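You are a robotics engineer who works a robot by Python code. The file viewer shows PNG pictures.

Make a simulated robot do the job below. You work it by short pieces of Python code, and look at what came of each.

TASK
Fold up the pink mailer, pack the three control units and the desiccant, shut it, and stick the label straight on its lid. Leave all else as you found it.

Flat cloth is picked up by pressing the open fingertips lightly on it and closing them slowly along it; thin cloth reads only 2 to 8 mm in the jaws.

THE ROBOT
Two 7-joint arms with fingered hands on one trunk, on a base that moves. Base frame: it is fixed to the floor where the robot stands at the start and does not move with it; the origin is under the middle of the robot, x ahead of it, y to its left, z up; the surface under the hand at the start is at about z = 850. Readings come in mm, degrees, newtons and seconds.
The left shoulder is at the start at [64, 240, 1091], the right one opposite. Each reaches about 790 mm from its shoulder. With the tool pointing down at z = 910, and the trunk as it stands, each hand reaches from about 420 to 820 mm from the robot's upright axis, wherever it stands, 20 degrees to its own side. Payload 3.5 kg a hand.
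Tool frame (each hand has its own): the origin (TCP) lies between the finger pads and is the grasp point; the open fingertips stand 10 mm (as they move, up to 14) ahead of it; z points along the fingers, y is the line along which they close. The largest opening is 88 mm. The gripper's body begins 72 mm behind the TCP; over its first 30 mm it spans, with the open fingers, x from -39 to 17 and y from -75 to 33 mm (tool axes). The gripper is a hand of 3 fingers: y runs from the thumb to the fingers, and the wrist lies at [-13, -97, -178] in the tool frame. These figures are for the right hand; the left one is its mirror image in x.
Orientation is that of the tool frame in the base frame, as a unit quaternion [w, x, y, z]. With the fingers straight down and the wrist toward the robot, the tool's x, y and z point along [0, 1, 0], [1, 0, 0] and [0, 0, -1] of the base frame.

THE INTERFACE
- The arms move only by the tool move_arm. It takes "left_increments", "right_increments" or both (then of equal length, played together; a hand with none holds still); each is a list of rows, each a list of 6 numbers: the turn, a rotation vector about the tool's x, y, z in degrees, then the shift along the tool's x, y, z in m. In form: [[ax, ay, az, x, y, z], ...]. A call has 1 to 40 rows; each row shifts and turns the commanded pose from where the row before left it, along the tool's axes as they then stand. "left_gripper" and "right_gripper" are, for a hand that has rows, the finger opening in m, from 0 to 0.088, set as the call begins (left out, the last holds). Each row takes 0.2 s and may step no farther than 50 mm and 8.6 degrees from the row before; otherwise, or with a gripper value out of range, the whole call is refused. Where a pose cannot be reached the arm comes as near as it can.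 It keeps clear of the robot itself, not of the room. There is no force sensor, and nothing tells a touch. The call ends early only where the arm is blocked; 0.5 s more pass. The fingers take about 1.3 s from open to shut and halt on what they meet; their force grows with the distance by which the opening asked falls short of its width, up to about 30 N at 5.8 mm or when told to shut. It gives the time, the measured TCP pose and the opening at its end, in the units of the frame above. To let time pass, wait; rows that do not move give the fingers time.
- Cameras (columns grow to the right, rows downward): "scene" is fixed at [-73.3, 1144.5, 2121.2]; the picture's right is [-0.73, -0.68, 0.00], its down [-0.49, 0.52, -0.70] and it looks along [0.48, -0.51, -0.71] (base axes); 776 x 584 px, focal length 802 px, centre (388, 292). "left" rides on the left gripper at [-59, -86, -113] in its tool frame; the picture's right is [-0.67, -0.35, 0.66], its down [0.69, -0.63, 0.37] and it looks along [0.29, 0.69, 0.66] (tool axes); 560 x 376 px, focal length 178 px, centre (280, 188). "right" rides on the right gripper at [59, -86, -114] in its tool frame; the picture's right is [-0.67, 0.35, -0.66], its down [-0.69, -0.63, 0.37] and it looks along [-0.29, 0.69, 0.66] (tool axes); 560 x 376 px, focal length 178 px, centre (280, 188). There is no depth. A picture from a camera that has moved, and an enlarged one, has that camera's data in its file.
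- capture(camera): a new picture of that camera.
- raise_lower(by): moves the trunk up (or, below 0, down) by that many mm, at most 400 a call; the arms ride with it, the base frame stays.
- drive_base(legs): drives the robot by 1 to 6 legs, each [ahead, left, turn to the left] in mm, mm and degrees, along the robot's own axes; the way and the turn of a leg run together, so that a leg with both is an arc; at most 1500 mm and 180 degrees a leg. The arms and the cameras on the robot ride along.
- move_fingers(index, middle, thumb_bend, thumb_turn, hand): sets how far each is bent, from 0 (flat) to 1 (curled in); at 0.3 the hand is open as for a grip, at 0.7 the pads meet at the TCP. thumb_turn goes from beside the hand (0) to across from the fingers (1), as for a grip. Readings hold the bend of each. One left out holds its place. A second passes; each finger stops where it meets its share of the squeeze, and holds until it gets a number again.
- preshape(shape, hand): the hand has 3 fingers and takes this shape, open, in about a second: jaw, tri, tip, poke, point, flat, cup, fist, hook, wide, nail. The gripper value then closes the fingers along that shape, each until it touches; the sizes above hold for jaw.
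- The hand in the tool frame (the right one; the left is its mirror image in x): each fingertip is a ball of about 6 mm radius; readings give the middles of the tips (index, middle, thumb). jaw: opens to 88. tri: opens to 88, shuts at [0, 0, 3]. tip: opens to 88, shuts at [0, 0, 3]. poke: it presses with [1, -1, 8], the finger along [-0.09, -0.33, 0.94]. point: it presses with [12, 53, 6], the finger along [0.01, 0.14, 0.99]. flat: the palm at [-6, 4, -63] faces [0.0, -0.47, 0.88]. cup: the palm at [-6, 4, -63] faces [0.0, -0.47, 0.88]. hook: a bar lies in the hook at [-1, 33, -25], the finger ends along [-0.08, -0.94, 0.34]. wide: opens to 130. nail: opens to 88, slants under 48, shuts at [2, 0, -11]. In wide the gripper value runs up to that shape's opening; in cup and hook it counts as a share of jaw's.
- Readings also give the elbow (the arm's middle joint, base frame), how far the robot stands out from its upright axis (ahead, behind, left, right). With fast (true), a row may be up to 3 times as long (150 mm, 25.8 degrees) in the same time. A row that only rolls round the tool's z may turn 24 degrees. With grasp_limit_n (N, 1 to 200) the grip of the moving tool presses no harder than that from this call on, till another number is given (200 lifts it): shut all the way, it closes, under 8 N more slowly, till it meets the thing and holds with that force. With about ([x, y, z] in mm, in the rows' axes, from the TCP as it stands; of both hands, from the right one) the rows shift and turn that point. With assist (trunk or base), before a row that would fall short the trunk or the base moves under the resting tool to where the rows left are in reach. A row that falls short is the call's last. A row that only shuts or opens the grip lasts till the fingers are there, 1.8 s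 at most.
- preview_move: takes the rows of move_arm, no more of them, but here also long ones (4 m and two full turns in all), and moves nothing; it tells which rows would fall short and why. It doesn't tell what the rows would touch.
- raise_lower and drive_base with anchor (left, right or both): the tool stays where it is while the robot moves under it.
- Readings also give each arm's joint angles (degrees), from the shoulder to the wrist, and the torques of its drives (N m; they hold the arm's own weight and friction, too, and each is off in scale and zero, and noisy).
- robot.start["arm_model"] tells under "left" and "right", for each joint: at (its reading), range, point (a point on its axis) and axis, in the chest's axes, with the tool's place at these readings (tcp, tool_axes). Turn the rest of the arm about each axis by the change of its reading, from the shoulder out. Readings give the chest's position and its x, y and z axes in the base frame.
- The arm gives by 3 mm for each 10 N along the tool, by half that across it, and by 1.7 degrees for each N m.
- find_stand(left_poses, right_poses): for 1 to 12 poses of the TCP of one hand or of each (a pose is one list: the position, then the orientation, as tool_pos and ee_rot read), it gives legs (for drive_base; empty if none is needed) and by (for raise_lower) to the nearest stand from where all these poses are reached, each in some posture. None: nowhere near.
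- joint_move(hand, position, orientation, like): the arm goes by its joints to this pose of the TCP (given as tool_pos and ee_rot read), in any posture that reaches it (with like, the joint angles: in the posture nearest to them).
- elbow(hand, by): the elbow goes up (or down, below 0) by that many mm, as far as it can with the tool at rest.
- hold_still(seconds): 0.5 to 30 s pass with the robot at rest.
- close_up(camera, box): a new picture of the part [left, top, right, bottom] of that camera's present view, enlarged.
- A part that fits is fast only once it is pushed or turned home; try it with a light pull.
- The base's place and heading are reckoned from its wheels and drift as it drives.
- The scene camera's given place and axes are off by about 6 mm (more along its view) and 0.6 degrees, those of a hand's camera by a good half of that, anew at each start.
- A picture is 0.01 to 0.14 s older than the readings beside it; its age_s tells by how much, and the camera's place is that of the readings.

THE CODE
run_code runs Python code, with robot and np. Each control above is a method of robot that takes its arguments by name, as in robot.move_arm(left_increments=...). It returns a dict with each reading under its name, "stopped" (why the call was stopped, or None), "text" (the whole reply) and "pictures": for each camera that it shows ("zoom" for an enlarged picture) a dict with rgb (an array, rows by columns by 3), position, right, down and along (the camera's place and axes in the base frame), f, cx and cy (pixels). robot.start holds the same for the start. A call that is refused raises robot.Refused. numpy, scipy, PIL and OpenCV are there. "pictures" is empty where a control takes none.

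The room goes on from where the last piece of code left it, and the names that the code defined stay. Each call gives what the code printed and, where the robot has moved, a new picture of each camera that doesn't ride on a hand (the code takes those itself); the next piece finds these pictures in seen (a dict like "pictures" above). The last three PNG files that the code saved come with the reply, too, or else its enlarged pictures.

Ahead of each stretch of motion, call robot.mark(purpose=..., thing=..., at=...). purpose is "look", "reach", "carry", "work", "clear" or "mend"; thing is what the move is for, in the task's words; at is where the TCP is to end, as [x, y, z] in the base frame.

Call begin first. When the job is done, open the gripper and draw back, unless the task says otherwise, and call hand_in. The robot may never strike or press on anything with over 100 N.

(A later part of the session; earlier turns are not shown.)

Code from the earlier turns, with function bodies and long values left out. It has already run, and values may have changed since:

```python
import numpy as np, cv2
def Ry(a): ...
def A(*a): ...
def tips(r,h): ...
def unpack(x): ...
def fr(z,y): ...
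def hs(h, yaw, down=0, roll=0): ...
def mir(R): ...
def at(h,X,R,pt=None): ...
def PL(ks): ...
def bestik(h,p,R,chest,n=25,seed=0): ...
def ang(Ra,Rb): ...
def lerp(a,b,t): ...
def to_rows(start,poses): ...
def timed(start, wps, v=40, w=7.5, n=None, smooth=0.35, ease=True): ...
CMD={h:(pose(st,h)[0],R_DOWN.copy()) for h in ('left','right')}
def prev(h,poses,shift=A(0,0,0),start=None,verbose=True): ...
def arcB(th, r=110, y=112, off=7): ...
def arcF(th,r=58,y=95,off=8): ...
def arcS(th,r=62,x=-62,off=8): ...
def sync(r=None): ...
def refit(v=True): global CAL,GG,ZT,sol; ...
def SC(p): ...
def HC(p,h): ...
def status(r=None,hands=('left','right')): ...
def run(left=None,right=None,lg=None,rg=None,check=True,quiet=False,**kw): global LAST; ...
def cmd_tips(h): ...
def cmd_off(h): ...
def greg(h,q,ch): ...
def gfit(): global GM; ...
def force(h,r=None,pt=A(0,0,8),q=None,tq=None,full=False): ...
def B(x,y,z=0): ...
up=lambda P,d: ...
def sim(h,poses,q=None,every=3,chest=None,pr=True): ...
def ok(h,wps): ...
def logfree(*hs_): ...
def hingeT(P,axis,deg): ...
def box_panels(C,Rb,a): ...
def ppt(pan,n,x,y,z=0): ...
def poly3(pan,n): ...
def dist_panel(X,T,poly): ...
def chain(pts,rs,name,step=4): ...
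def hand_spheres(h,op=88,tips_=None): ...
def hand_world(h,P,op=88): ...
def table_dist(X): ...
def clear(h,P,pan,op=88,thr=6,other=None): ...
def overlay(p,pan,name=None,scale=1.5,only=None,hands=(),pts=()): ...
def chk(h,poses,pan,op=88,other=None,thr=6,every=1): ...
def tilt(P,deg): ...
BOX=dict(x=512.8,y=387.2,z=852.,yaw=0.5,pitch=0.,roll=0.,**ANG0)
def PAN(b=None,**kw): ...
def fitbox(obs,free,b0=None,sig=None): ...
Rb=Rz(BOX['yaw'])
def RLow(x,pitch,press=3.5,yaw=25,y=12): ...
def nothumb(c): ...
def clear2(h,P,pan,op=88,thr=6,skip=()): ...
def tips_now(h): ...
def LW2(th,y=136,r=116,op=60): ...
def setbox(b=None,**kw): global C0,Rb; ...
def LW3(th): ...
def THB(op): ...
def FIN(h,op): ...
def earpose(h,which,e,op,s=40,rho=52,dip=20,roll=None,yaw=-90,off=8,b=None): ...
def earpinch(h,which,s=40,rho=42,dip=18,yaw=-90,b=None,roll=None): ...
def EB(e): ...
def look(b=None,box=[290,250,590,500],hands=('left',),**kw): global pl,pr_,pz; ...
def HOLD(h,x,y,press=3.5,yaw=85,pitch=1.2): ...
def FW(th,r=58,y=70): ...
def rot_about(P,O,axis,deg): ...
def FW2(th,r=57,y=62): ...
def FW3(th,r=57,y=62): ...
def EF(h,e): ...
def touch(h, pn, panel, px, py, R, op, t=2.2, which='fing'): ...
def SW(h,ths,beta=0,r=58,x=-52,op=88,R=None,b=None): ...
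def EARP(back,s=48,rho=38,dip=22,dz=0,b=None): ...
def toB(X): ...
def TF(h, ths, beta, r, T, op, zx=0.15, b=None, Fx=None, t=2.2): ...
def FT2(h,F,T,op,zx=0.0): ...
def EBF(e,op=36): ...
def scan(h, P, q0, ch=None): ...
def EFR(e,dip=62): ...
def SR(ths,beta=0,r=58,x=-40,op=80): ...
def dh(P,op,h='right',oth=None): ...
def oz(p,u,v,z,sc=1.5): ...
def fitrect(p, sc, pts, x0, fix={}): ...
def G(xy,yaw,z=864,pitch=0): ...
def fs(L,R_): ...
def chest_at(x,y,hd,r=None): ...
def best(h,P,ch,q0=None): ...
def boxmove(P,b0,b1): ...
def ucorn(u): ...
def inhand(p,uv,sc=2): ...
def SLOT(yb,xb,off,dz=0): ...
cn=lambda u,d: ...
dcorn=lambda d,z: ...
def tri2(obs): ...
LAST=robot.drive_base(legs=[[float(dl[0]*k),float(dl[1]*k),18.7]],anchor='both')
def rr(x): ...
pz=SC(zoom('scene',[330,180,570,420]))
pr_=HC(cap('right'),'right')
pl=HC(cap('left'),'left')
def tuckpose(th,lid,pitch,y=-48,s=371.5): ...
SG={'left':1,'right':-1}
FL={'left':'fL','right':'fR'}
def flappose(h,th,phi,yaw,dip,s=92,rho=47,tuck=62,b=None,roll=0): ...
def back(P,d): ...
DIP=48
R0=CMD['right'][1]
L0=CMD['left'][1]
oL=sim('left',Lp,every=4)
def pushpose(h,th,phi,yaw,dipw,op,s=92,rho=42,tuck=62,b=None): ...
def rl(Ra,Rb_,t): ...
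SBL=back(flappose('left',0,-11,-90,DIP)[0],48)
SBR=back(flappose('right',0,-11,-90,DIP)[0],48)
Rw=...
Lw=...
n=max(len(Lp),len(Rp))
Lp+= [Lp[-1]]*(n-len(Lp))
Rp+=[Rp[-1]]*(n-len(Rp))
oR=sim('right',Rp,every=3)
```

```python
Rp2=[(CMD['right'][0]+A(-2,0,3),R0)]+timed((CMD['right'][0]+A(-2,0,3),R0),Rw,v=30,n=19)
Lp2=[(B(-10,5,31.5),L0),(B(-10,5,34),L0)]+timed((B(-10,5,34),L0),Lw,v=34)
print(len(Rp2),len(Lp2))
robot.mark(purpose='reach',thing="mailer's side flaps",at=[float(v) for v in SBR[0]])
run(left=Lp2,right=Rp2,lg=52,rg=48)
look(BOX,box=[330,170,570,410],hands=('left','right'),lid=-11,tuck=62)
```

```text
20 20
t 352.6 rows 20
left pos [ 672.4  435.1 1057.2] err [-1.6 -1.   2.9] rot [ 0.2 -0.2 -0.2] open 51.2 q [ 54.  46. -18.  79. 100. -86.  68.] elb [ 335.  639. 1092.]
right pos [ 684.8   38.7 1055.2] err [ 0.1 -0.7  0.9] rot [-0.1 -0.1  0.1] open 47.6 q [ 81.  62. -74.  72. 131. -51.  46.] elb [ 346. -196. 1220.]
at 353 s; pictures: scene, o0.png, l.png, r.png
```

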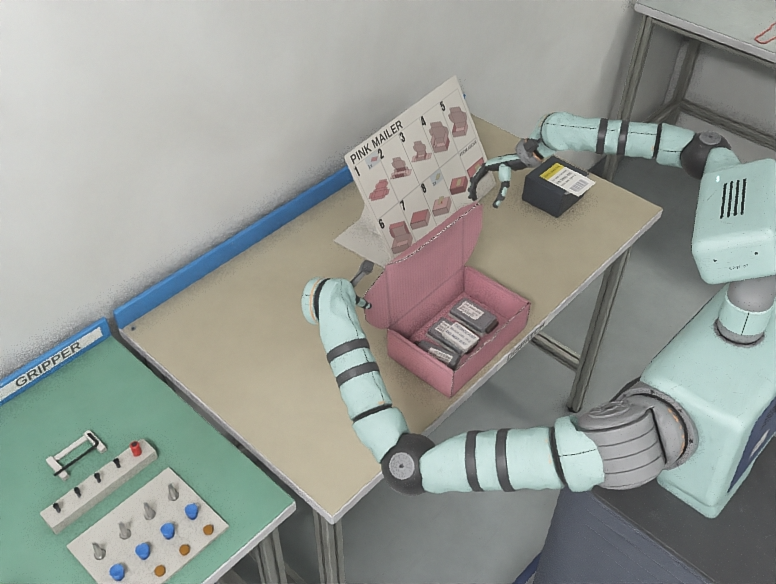

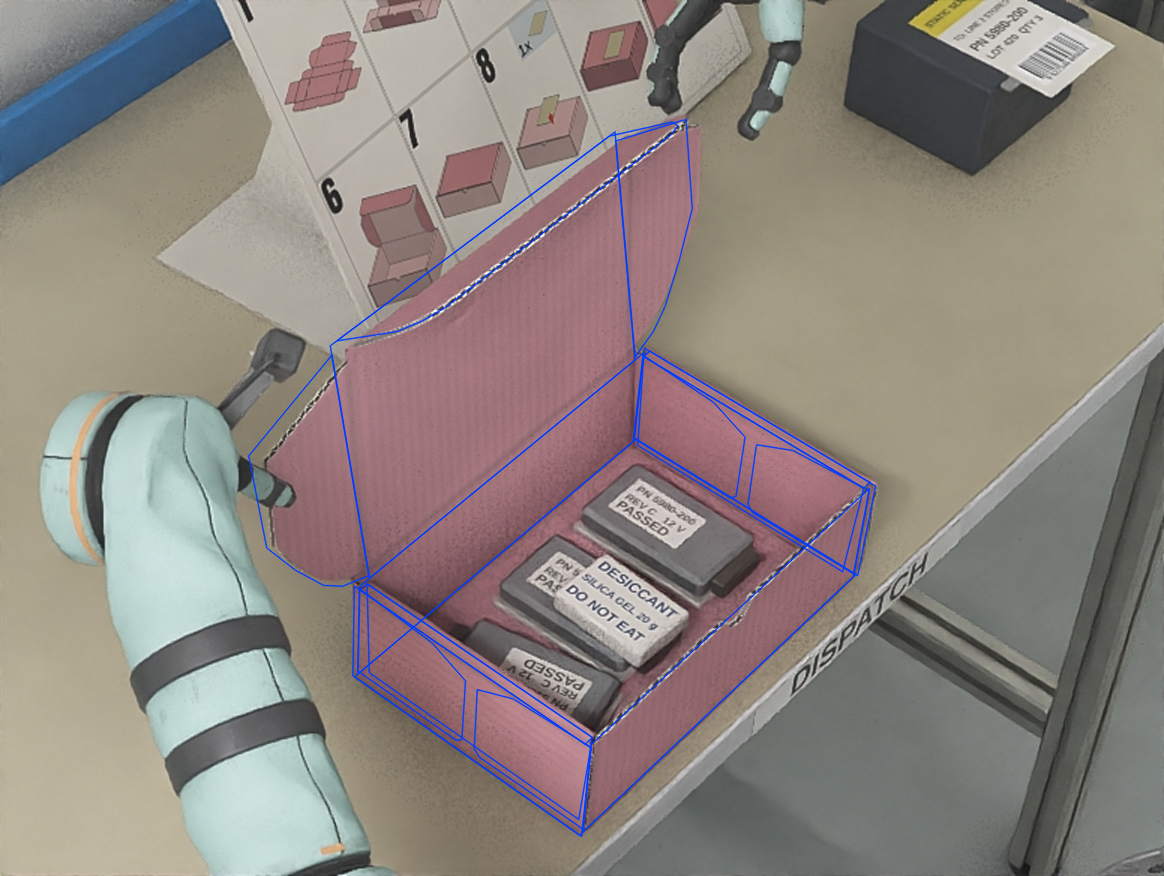

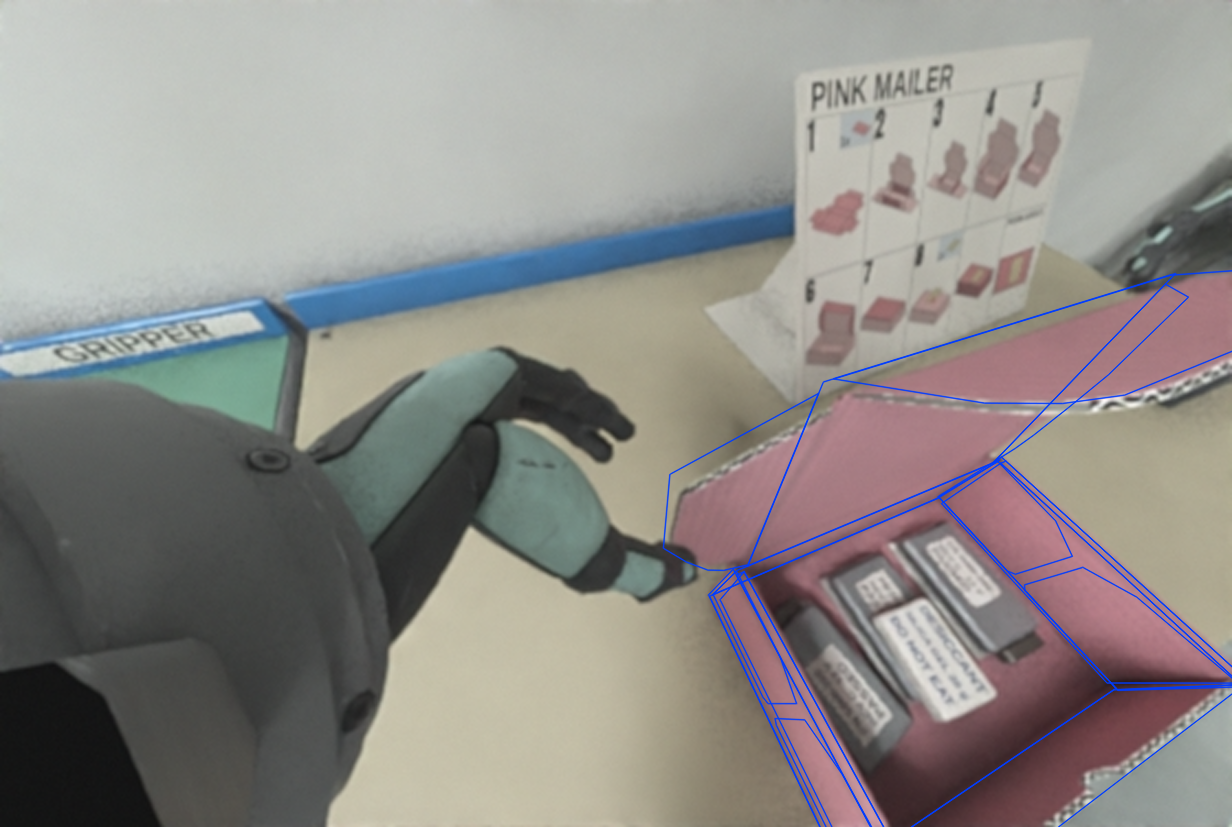

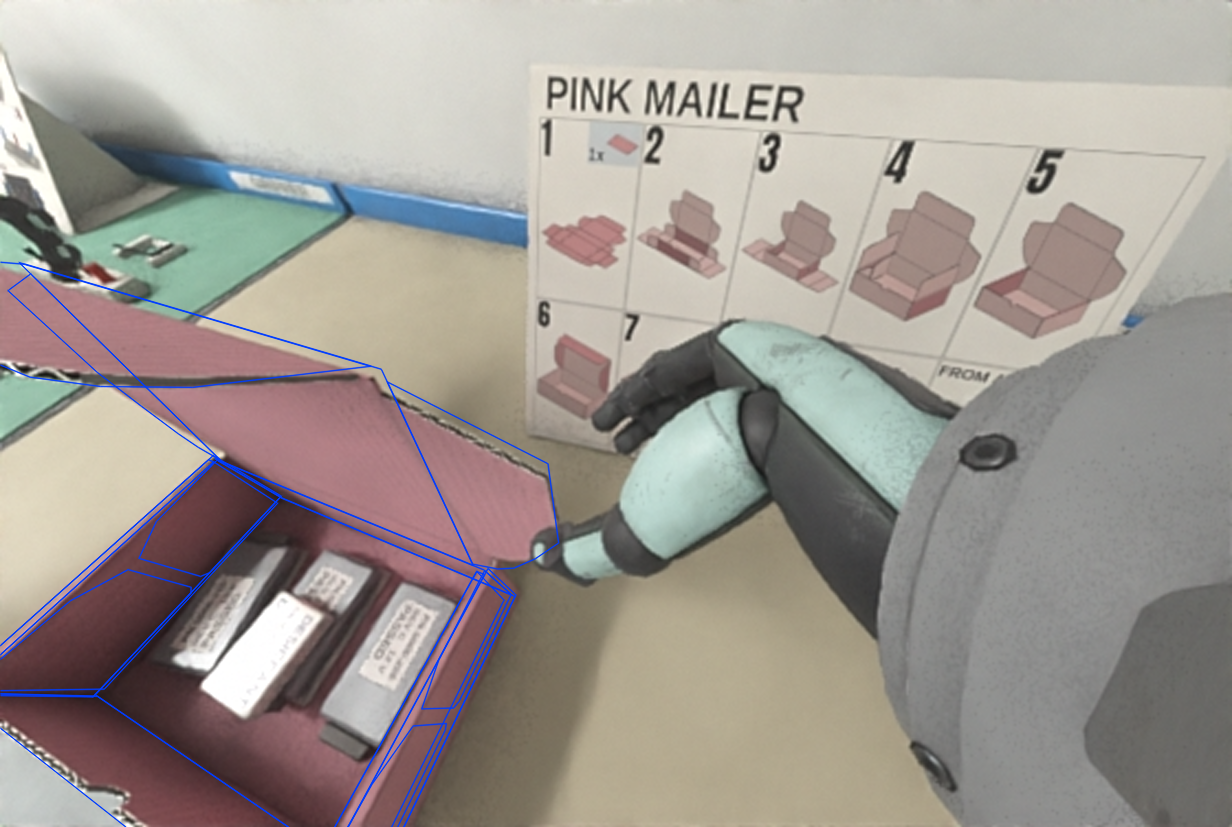

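```python
obs=[(pz,1.5,[('lid',316,117.3,348,351),('fL',287,183,268,461),('fR',287,-183,701,125),('front',-156.5,125.3,592,742),('front',-156.5,-125.3,870,486),('back',156.5,125.3,360,583),('back',156.5,-125.3,645,353)]),
(pr_,2.2,[('fR',310,-117.3,385,393),('fR',287,-183,548,478),('lid',316,-117.3,375,377),('back',156.5,125.3,218,457)]),
(pl,2.2,[('fL',287,183,682,494),('lid',316,117.3,843,396),('back',156.5,-125.3,997,457)])]
b=fitbox(obs,['x','y','yaw','lid','fL','fR'])
setbox(b,tuck=56)
look(BOX,box=[330,170,570,410],hands=('left','right'))
print(cmd_off('left').round(1),cmd_off('right').round(1))
```

```text
{'x': 575.0, 'y': 232.5, 'yaw': 1.9, 'lid': -7.7, 'fL': 2.4, 'fR': 0.3} res [-2.  -1.  -0.6  0.3 -1.1 -2.2  0.5 -0.9 -0.7 -1.6  0.3  0.1 -1.7 -2.2 -2.9 -0.3 -2.   0.7 -1.5  1.4  0.1  1.6  1.9 -0.2 -0.4 -1.5  1.8 -0. ]
[[-1.2 -1.4  1.6]
 [-2.  -1.1  1.3]
 [-1.9 -0.8  1.5]] [[ 0.3 -0.6  0.9]
 [-0.3 -0.4  0.3]
 [-0.5 -1.   0.9]]
at 353 s; pictures: scene, o0.png, l.png, r.png
```

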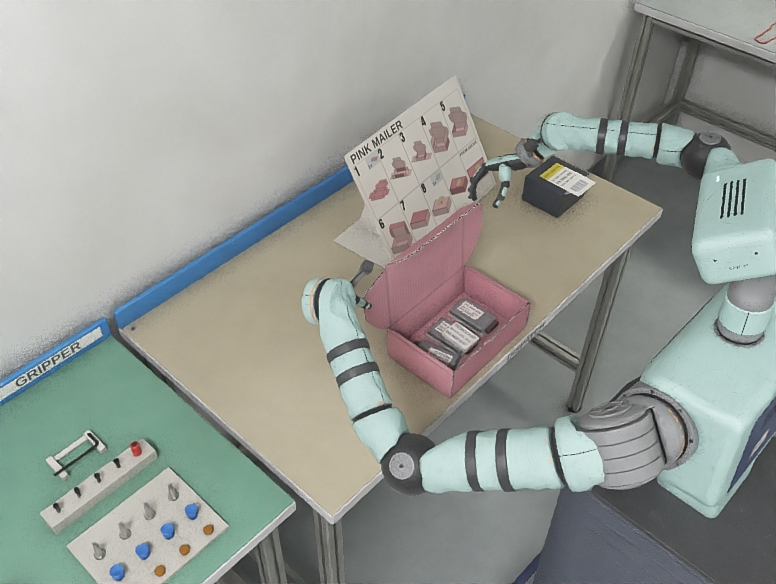

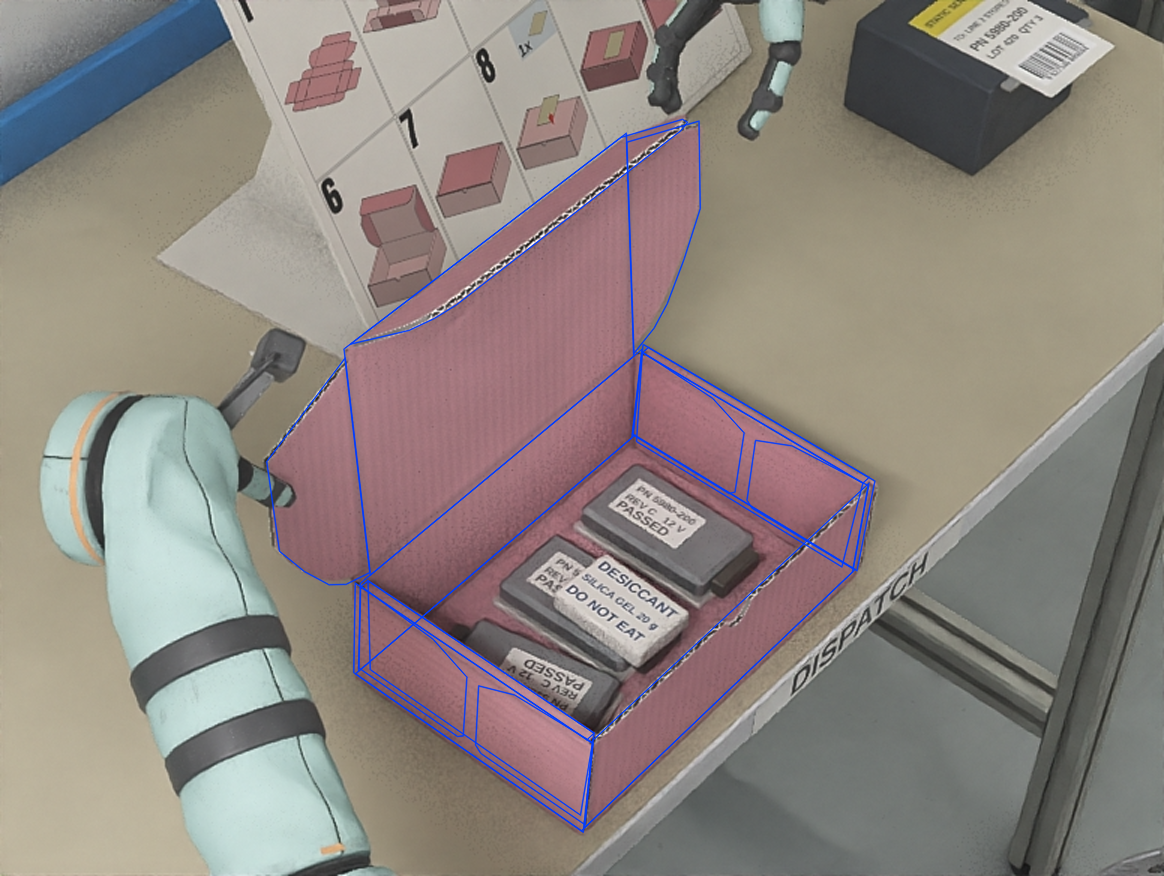

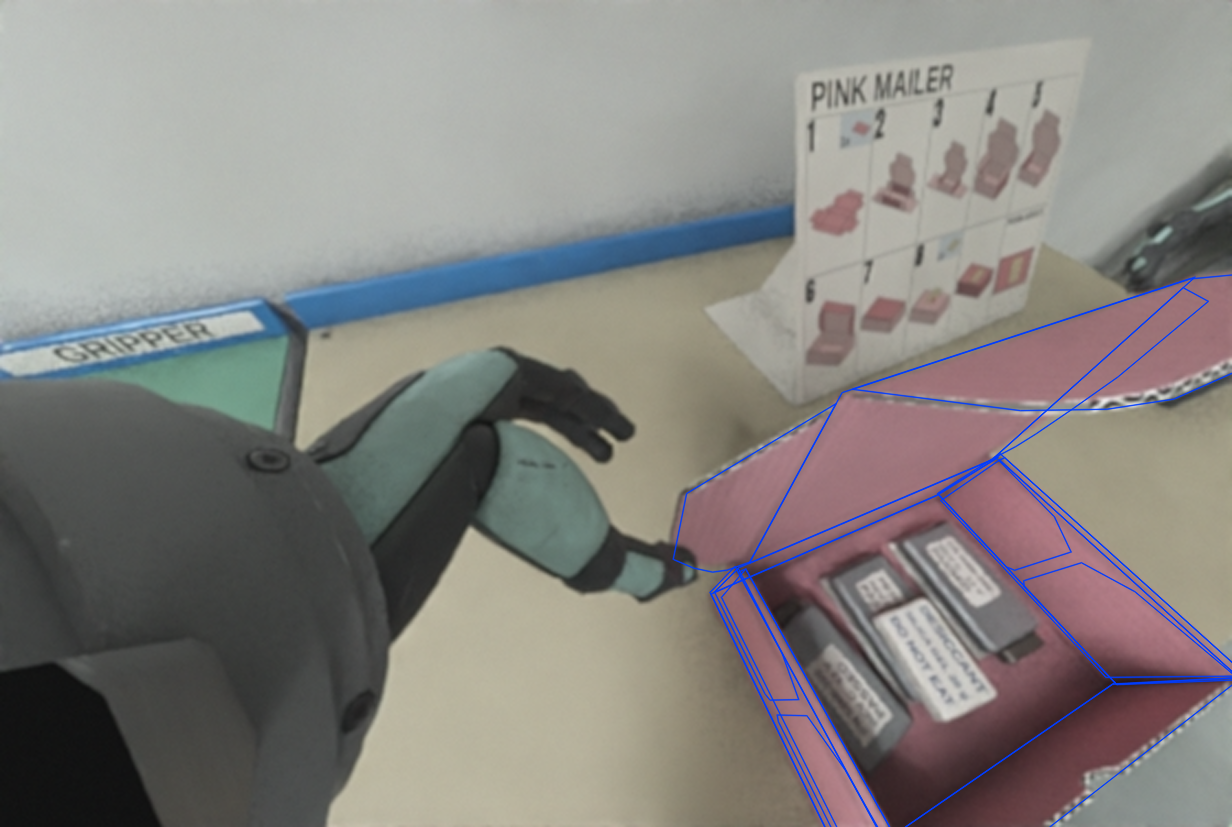

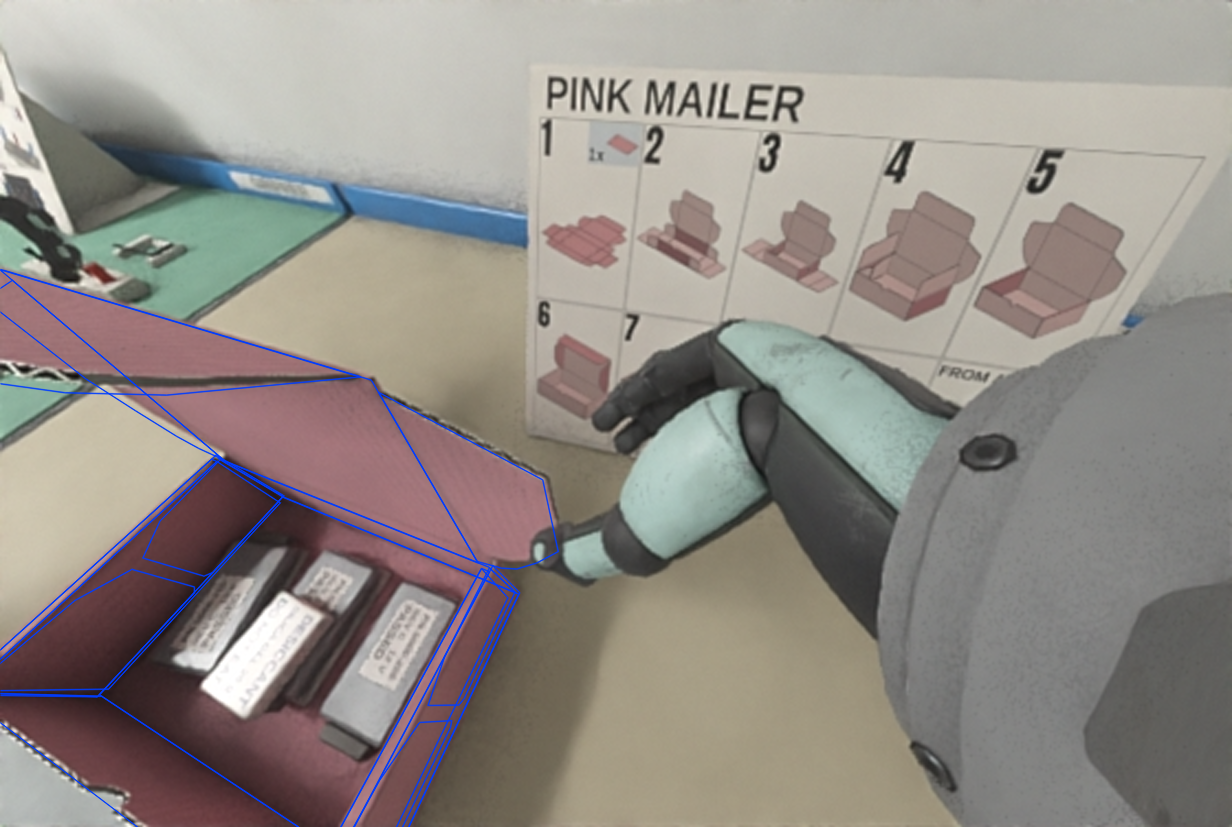

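```python
setbox(BOX,x=574.2,y=233.5,yaw=1.7,lid=-7.5,fL=0,fR=0,tuck=55)
PH0=-7.4; RHO=45
Pl,_=flappose('left',0,PH0,-90,DIP,rho=RHO); Pr,_=flappose('right',0,PH0,-90,DIP,rho=RHO)
OFFL=A(1.6,1.1,-1.4)
Pl=(Pl[0]+OFFL,Pl[1])
Lp=timed(CMD['left'],[Pl],n=4); Rp=timed(CMD['right'],[Pr],n=4)
robot.mark(purpose='reach',thing="mailer's side flaps",at=[float(v) for v in Pr[0]])
run(left=Lp,right=Rp,lg=28,rg=28,quiet=True)
run(left=[Pl],right=[Pr],lg=0,rg=0,grasp_limit_n=20)
for h in('left','right'):
    Tm=np.linalg.inv(PAN(BOX)[FL[h]][0]); print(h,[(Tm@np.r_[t,1])[:3].round(1) for t in tips(LAST,h)],force(h))
look(BOX,box=[330,170,570,410],hands=('left','right'))
```

```text
t 356.2 rows 1
left pos [ 663.8  401.  1021.8] err [-0.7 -0.6  3. ] rot [ 0.1  0.1 -0.2] open 0.0 q [ 49.  42. -20.  85.  90. -78.  68.] elb [ 325.  628. 1064.]
right pos [ 672.5   70.3 1021.3] err [-0.2 -1.7  1.1] rot [-0.2 -0.2 -0.1] open 0.2 q [ 80.  61. -79.  80. 120. -37.  49.] elb [ 344. -196. 1213.]
left [array([253.2, 159.1,  -3.8]), array([244.4, 168.4,  -4.2]), array([251.8, 162.9,   5.7])] [ 1.1 -1.1 -0.3]
right [array([ 252.7, -160. ,   -3.6]), array([ 245.3, -168.5,   -3.8]), array([ 250.1, -164.1,    6.8])] [ 0.8  0.5 -1.7]
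at 356 s; pictures: scene, o0.png, l.png, r.png
```

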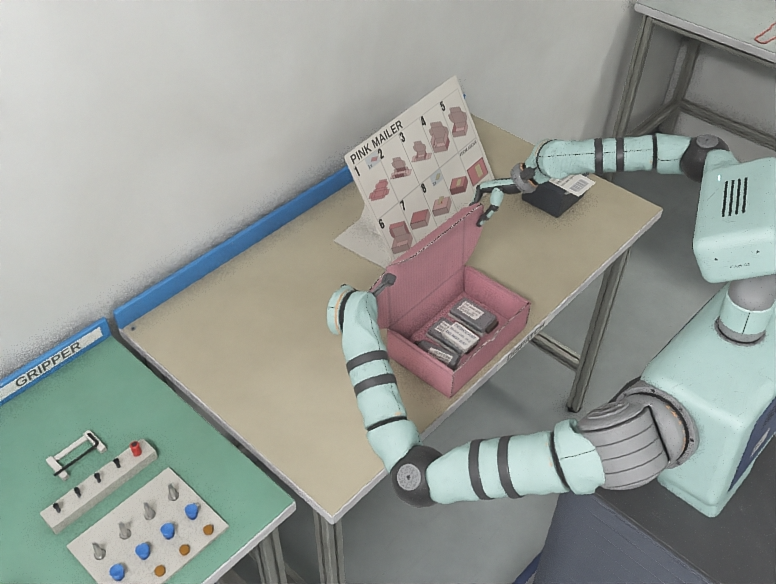

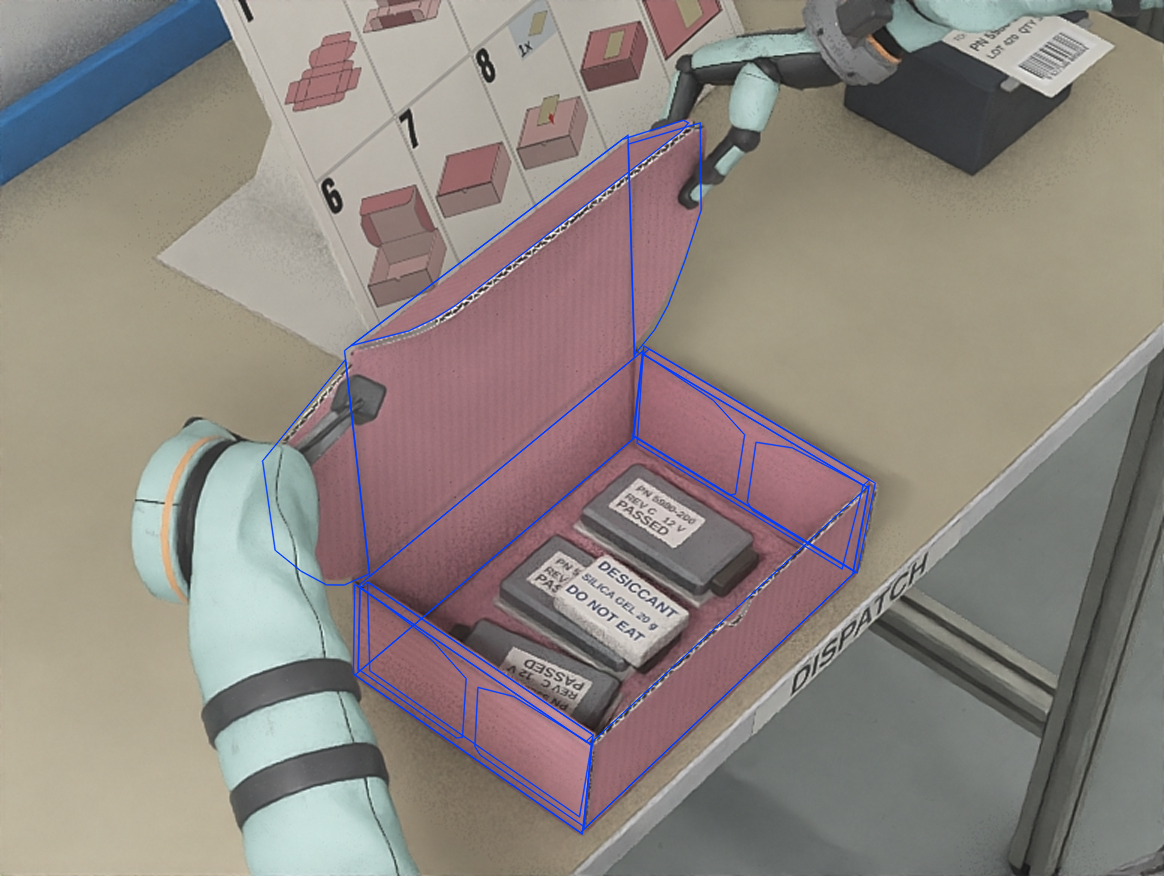

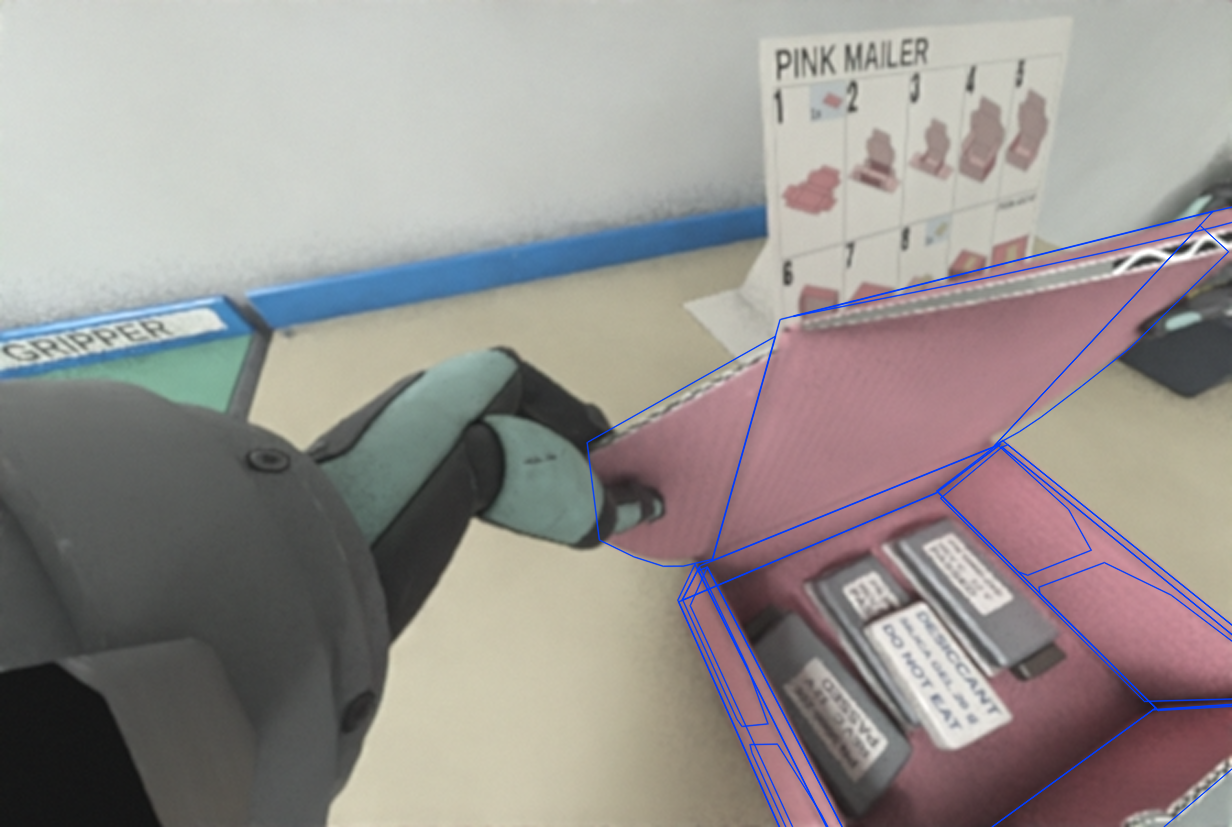

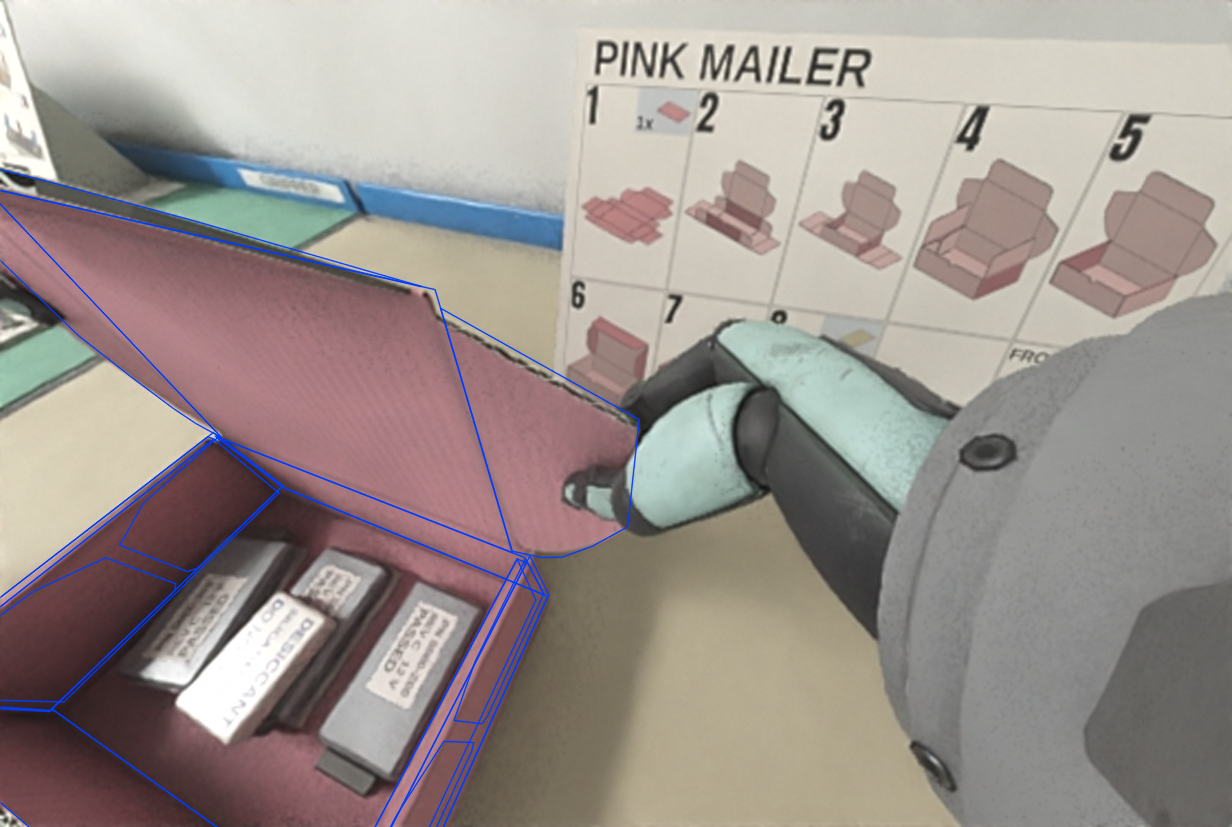

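```python
seq1=[(1,-6,-84),(4,-4.5,-77),(8,-3,-70),(14,-1.5,-64),(21,0,-58.5),(29,1,-54),(38,2,-50.5),(47,2.5,-48),(56,3,-47),(64,3,-47)]
def both(f,*a,**k):
    Pl=f('left',*a,**k)[0]; Pr=f('right',*a,**k)[0]; return (Pl[0]+OFFL,Pl[1]),Pr
W=[both(flappose,th,phi,yaw,DIP,rho=RHO,tuck=55) for th,phi,yaw in seq1]
Lp=[w[0] for w in W]; Rp=[w[1] for w in W]
print(ok('left',Lp),ok('right',Rp))
o=sim('right',Rp,every=1); o=sim('left',Lp,every=3)
```

```text
every row is in reach every row is in reach
0 [ 86.  63. -90.  86. 107. -28.  65.] elb [ 345. -198. 1237.] 
1 [ 92.  65. -98.  93.  80. -24.  97.] elb [ 342. -198. 1258.] 
2 [ 87.  66. -91. 100.  61. -35. 122.] elb [ 336. -207. 1244.] 
3 [ 80.  66. -82. 105.  54. -47. 134.] elb [ 331. -215. 1220.] 
4 [ 71.  64. -70. 109.  51. -61. 141.] elb [ 327. -218. 1187.] 
5 [ 62.  60. -59. 112.  50. -73. 145.] elb [ 323. -215. 1149.] 
6 [ 54.  54. -49. 114.  48. -84. 146.] elb [ 317. -204. 1107.] 
7 [ 48.  48. -42. 116.  46. -92. 145.] elb [ 312. -188. 1070.] 
8 [ 44.  43. -37. 117.  44. -97. 143.] elb [ 306. -172. 1043.] 
9 [ 42.  39. -34. 117.  42. -99. 140.] elb [ 301. -158. 1025.] 
0 [ 46.  43. -21.  90.  82. -76.  76.] elb [ 318.  635. 1058.] 
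3 [ 41.  41. -22. 107.  56. -84. 110.] elb [ 297.  636. 1033.] 
6 [  35.   29.  -19.  116.   40. -101.  124.] elb [281. 588. 982.] 
9 [  32.   18.  -17.  119.   32. -106.  122.] elb [267. 541. 954.]
at 356 s; pictures: scene
```

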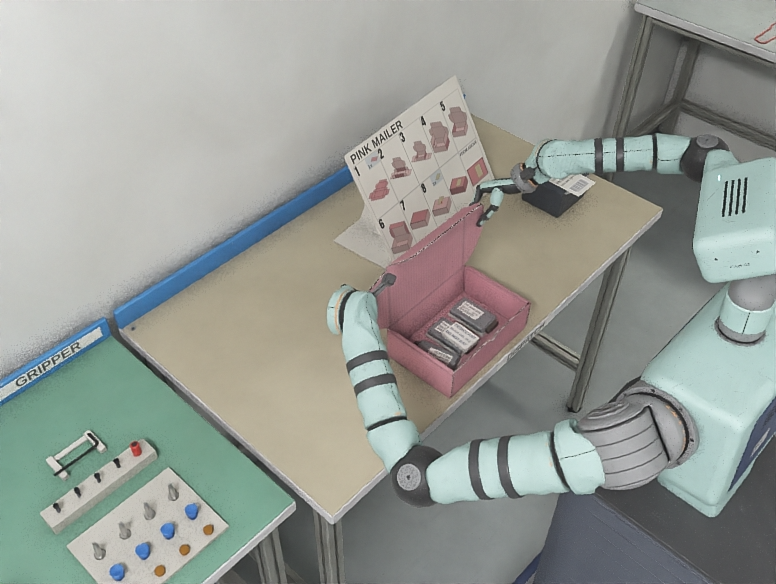

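```python
S=np.array([(0,PH0,-90)]+seq1); tt=[0.5,1,1.5,2,2.5,3,3.7,4.5,5.4,6.3,7.2,8.1,9,10]
sq=[[np.interp(t,np.arange(len(S)),S[:,k]) for k in range(3)] for t in tt]
W=[both(flappose,th,phi,yaw,DIP,rho=RHO,tuck=55) for th,phi,yaw in sq]
Lp=[w[0] for w in W]; Rp=[w[1] for w in W]
robot.mark(purpose='work',thing="mailer's side flaps",at=[float(v) for v in Rp[-1][0]])
run(left=Lp,right=Rp)
pn=PAN(BOX,lid=3,fL=64,fR=64)
for h in('left','right'):
    Tm=np.linalg.inv(pn[FL[h]][0]); print(h,[(Tm@np.r_[t,1])[:3].round(1) for t in tips(LAST,h)],force(h))
look(BOX,box=[330,170,570,410],hands=('left','right'),lid=3,fL=62,fR=62)
```

```text
t 359.5 rows 14
left pos [ 604.9  375.6 1021.6] err [-1.6  1.5  4.3] rot [-0.  -0.5  0.5] open 0.0 q [  36.   30.  -26.  120.   38. -107.  136.] elb [285. 593. 989.]
right pos [ 612.5   93.  1020.9] err [-0.6 -3.1  2.2] rot [-0.1 -0.4 -0.4] open 0.2 q [ 75.  61. -77. 119.  47. -84. 171.] elb [ 340. -199. 1194.]
left [array([255. , 157.4,  -6.7]), array([246.7, 168.6,  -7.2]), array([254.3, 164. ,   3.5])] [0.9 5.8 4.2]
right [array([ 255.3, -157.1,   -5.9]), array([ 246.2, -168.9,   -7.7]), array([ 253.9, -163.7,    4.4])] [-2.6 -5.6 -1.3]
at 359 s; pictures: scene, o0.png, l.png, r.png
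```

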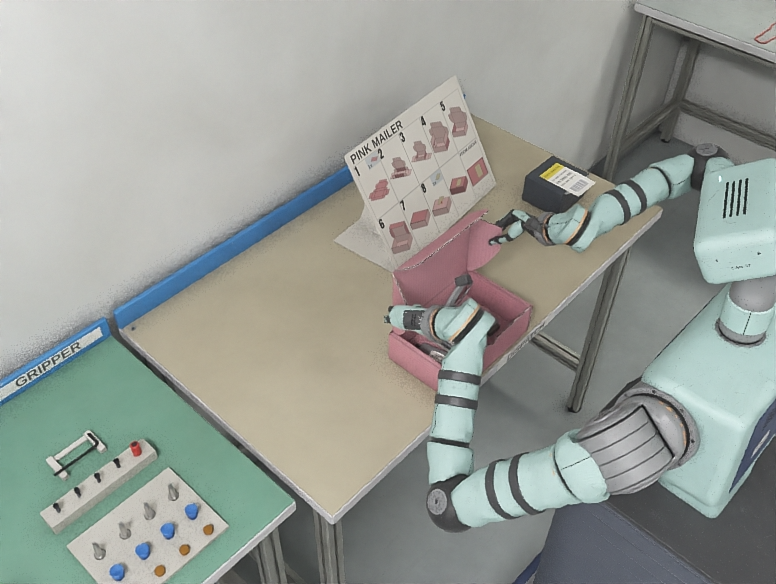

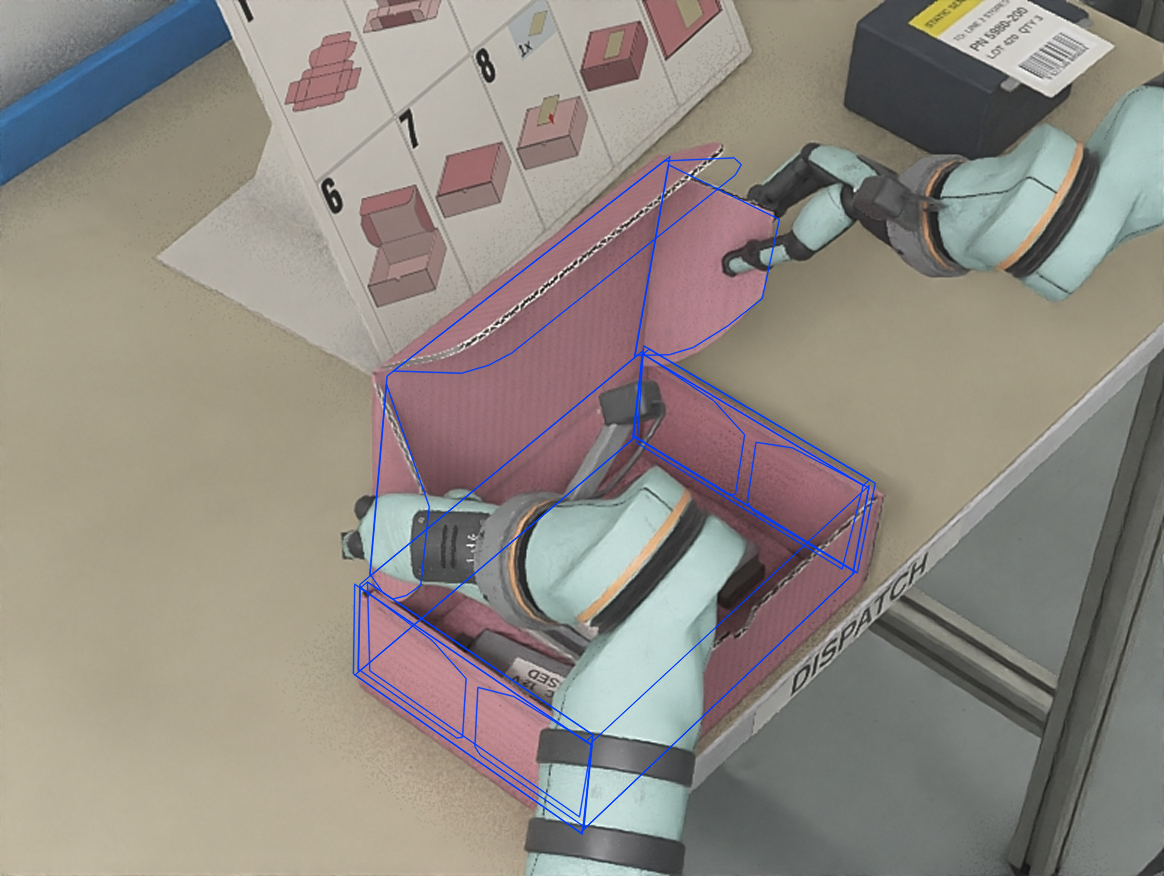

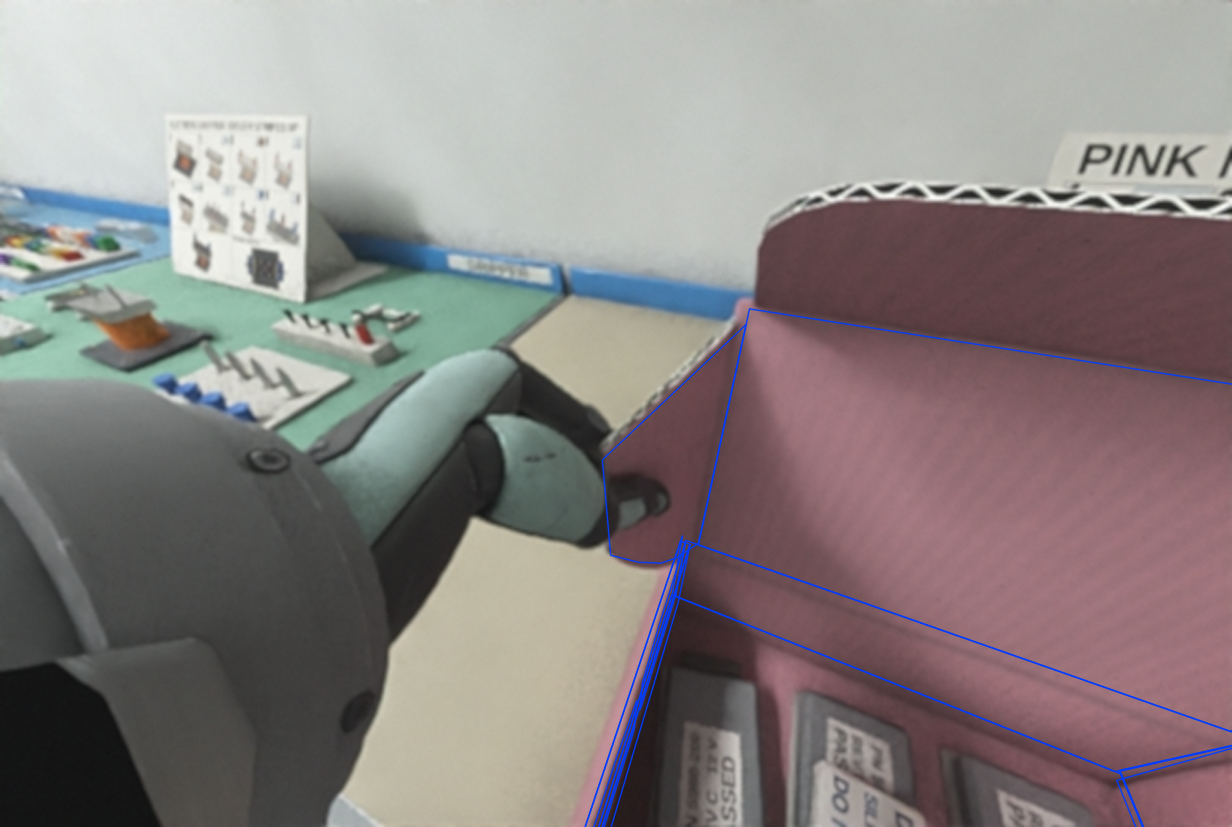

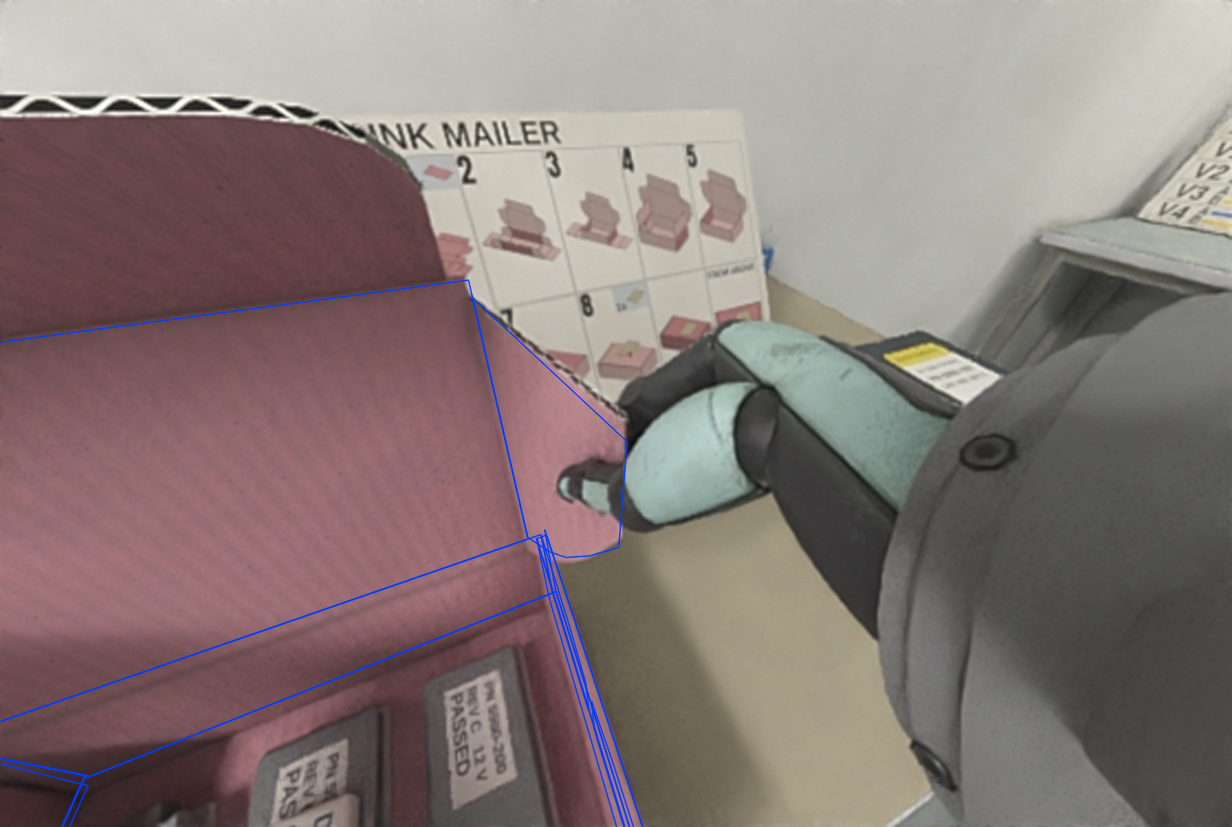

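```python
obs=[(pz,1.5,[('lid',316,117.3,375,372),('fR',287,-183,775,211),('front',-156.5,-125.3,879,493),('back',156.5,125.3,367,593),('back',156.5,-125.3,650,364)]),
(pr_,2.2,[('fR',287,-183,626,416),('lid',316,-117.3,466,281),('fR',310,-117.3,474,298)]),
(pl,2.2,[('fL',287,183,607,447),('lid',316,117.3,743,301)])]
b=fitbox(obs,['x','y','yaw','lid','fL','fR'],b0={**BOX,'fL':58,'fR':58,'lid':-3})
pn=PAN(b)
for h in('left','right'):
    Tm=np.linalg.inv(pn[FL[h]][0]); print(h,[(Tm@np.r_[t,1])[:3].round(1) for t in tips(LAST,h)],force(h))
look(b,box=[330,170,570,410],hands=('left','right'),tuck=52)
print([ (j['range']) for j in robot.start['arm_model']['right']['joints']] if 'joints' in robot.start['arm_model']['right'] else robot.start['arm_model']['right'].keys())
```

```text
{'x': 566.8, 'y': 235.5, 'yaw': 1.5, 'lid': -1.4, 'fL': 65.1, 'fR': 58.8} res [ 0.9  0.3  0.5 -1.  -0.5  1.   0.  -0.2  0.9 -3.1 -0.1  1.5 -2.  -2.  -3.3 -1.7  0.  -0.   1.3  0.1]
left [array([252.3, 157. ,  -5.3]), array([243.2, 167.6,  -6.3]), array([250.8, 163.7,   4.7])] [0.9 5.8 4.2]
right [array([ 252.7, -158.1,   -4.3]), array([ 242.8, -169.5,   -5.4]), array([ 250.4, -163.7,    6.5])] [-2.6 -5.6 -1.3]
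dict_keys(['at', 'range', 'point', 'axis', 'slides', 'tcp', 'tool_axes'])
at 359 s; pictures: o0.png, l.png, r.png
```

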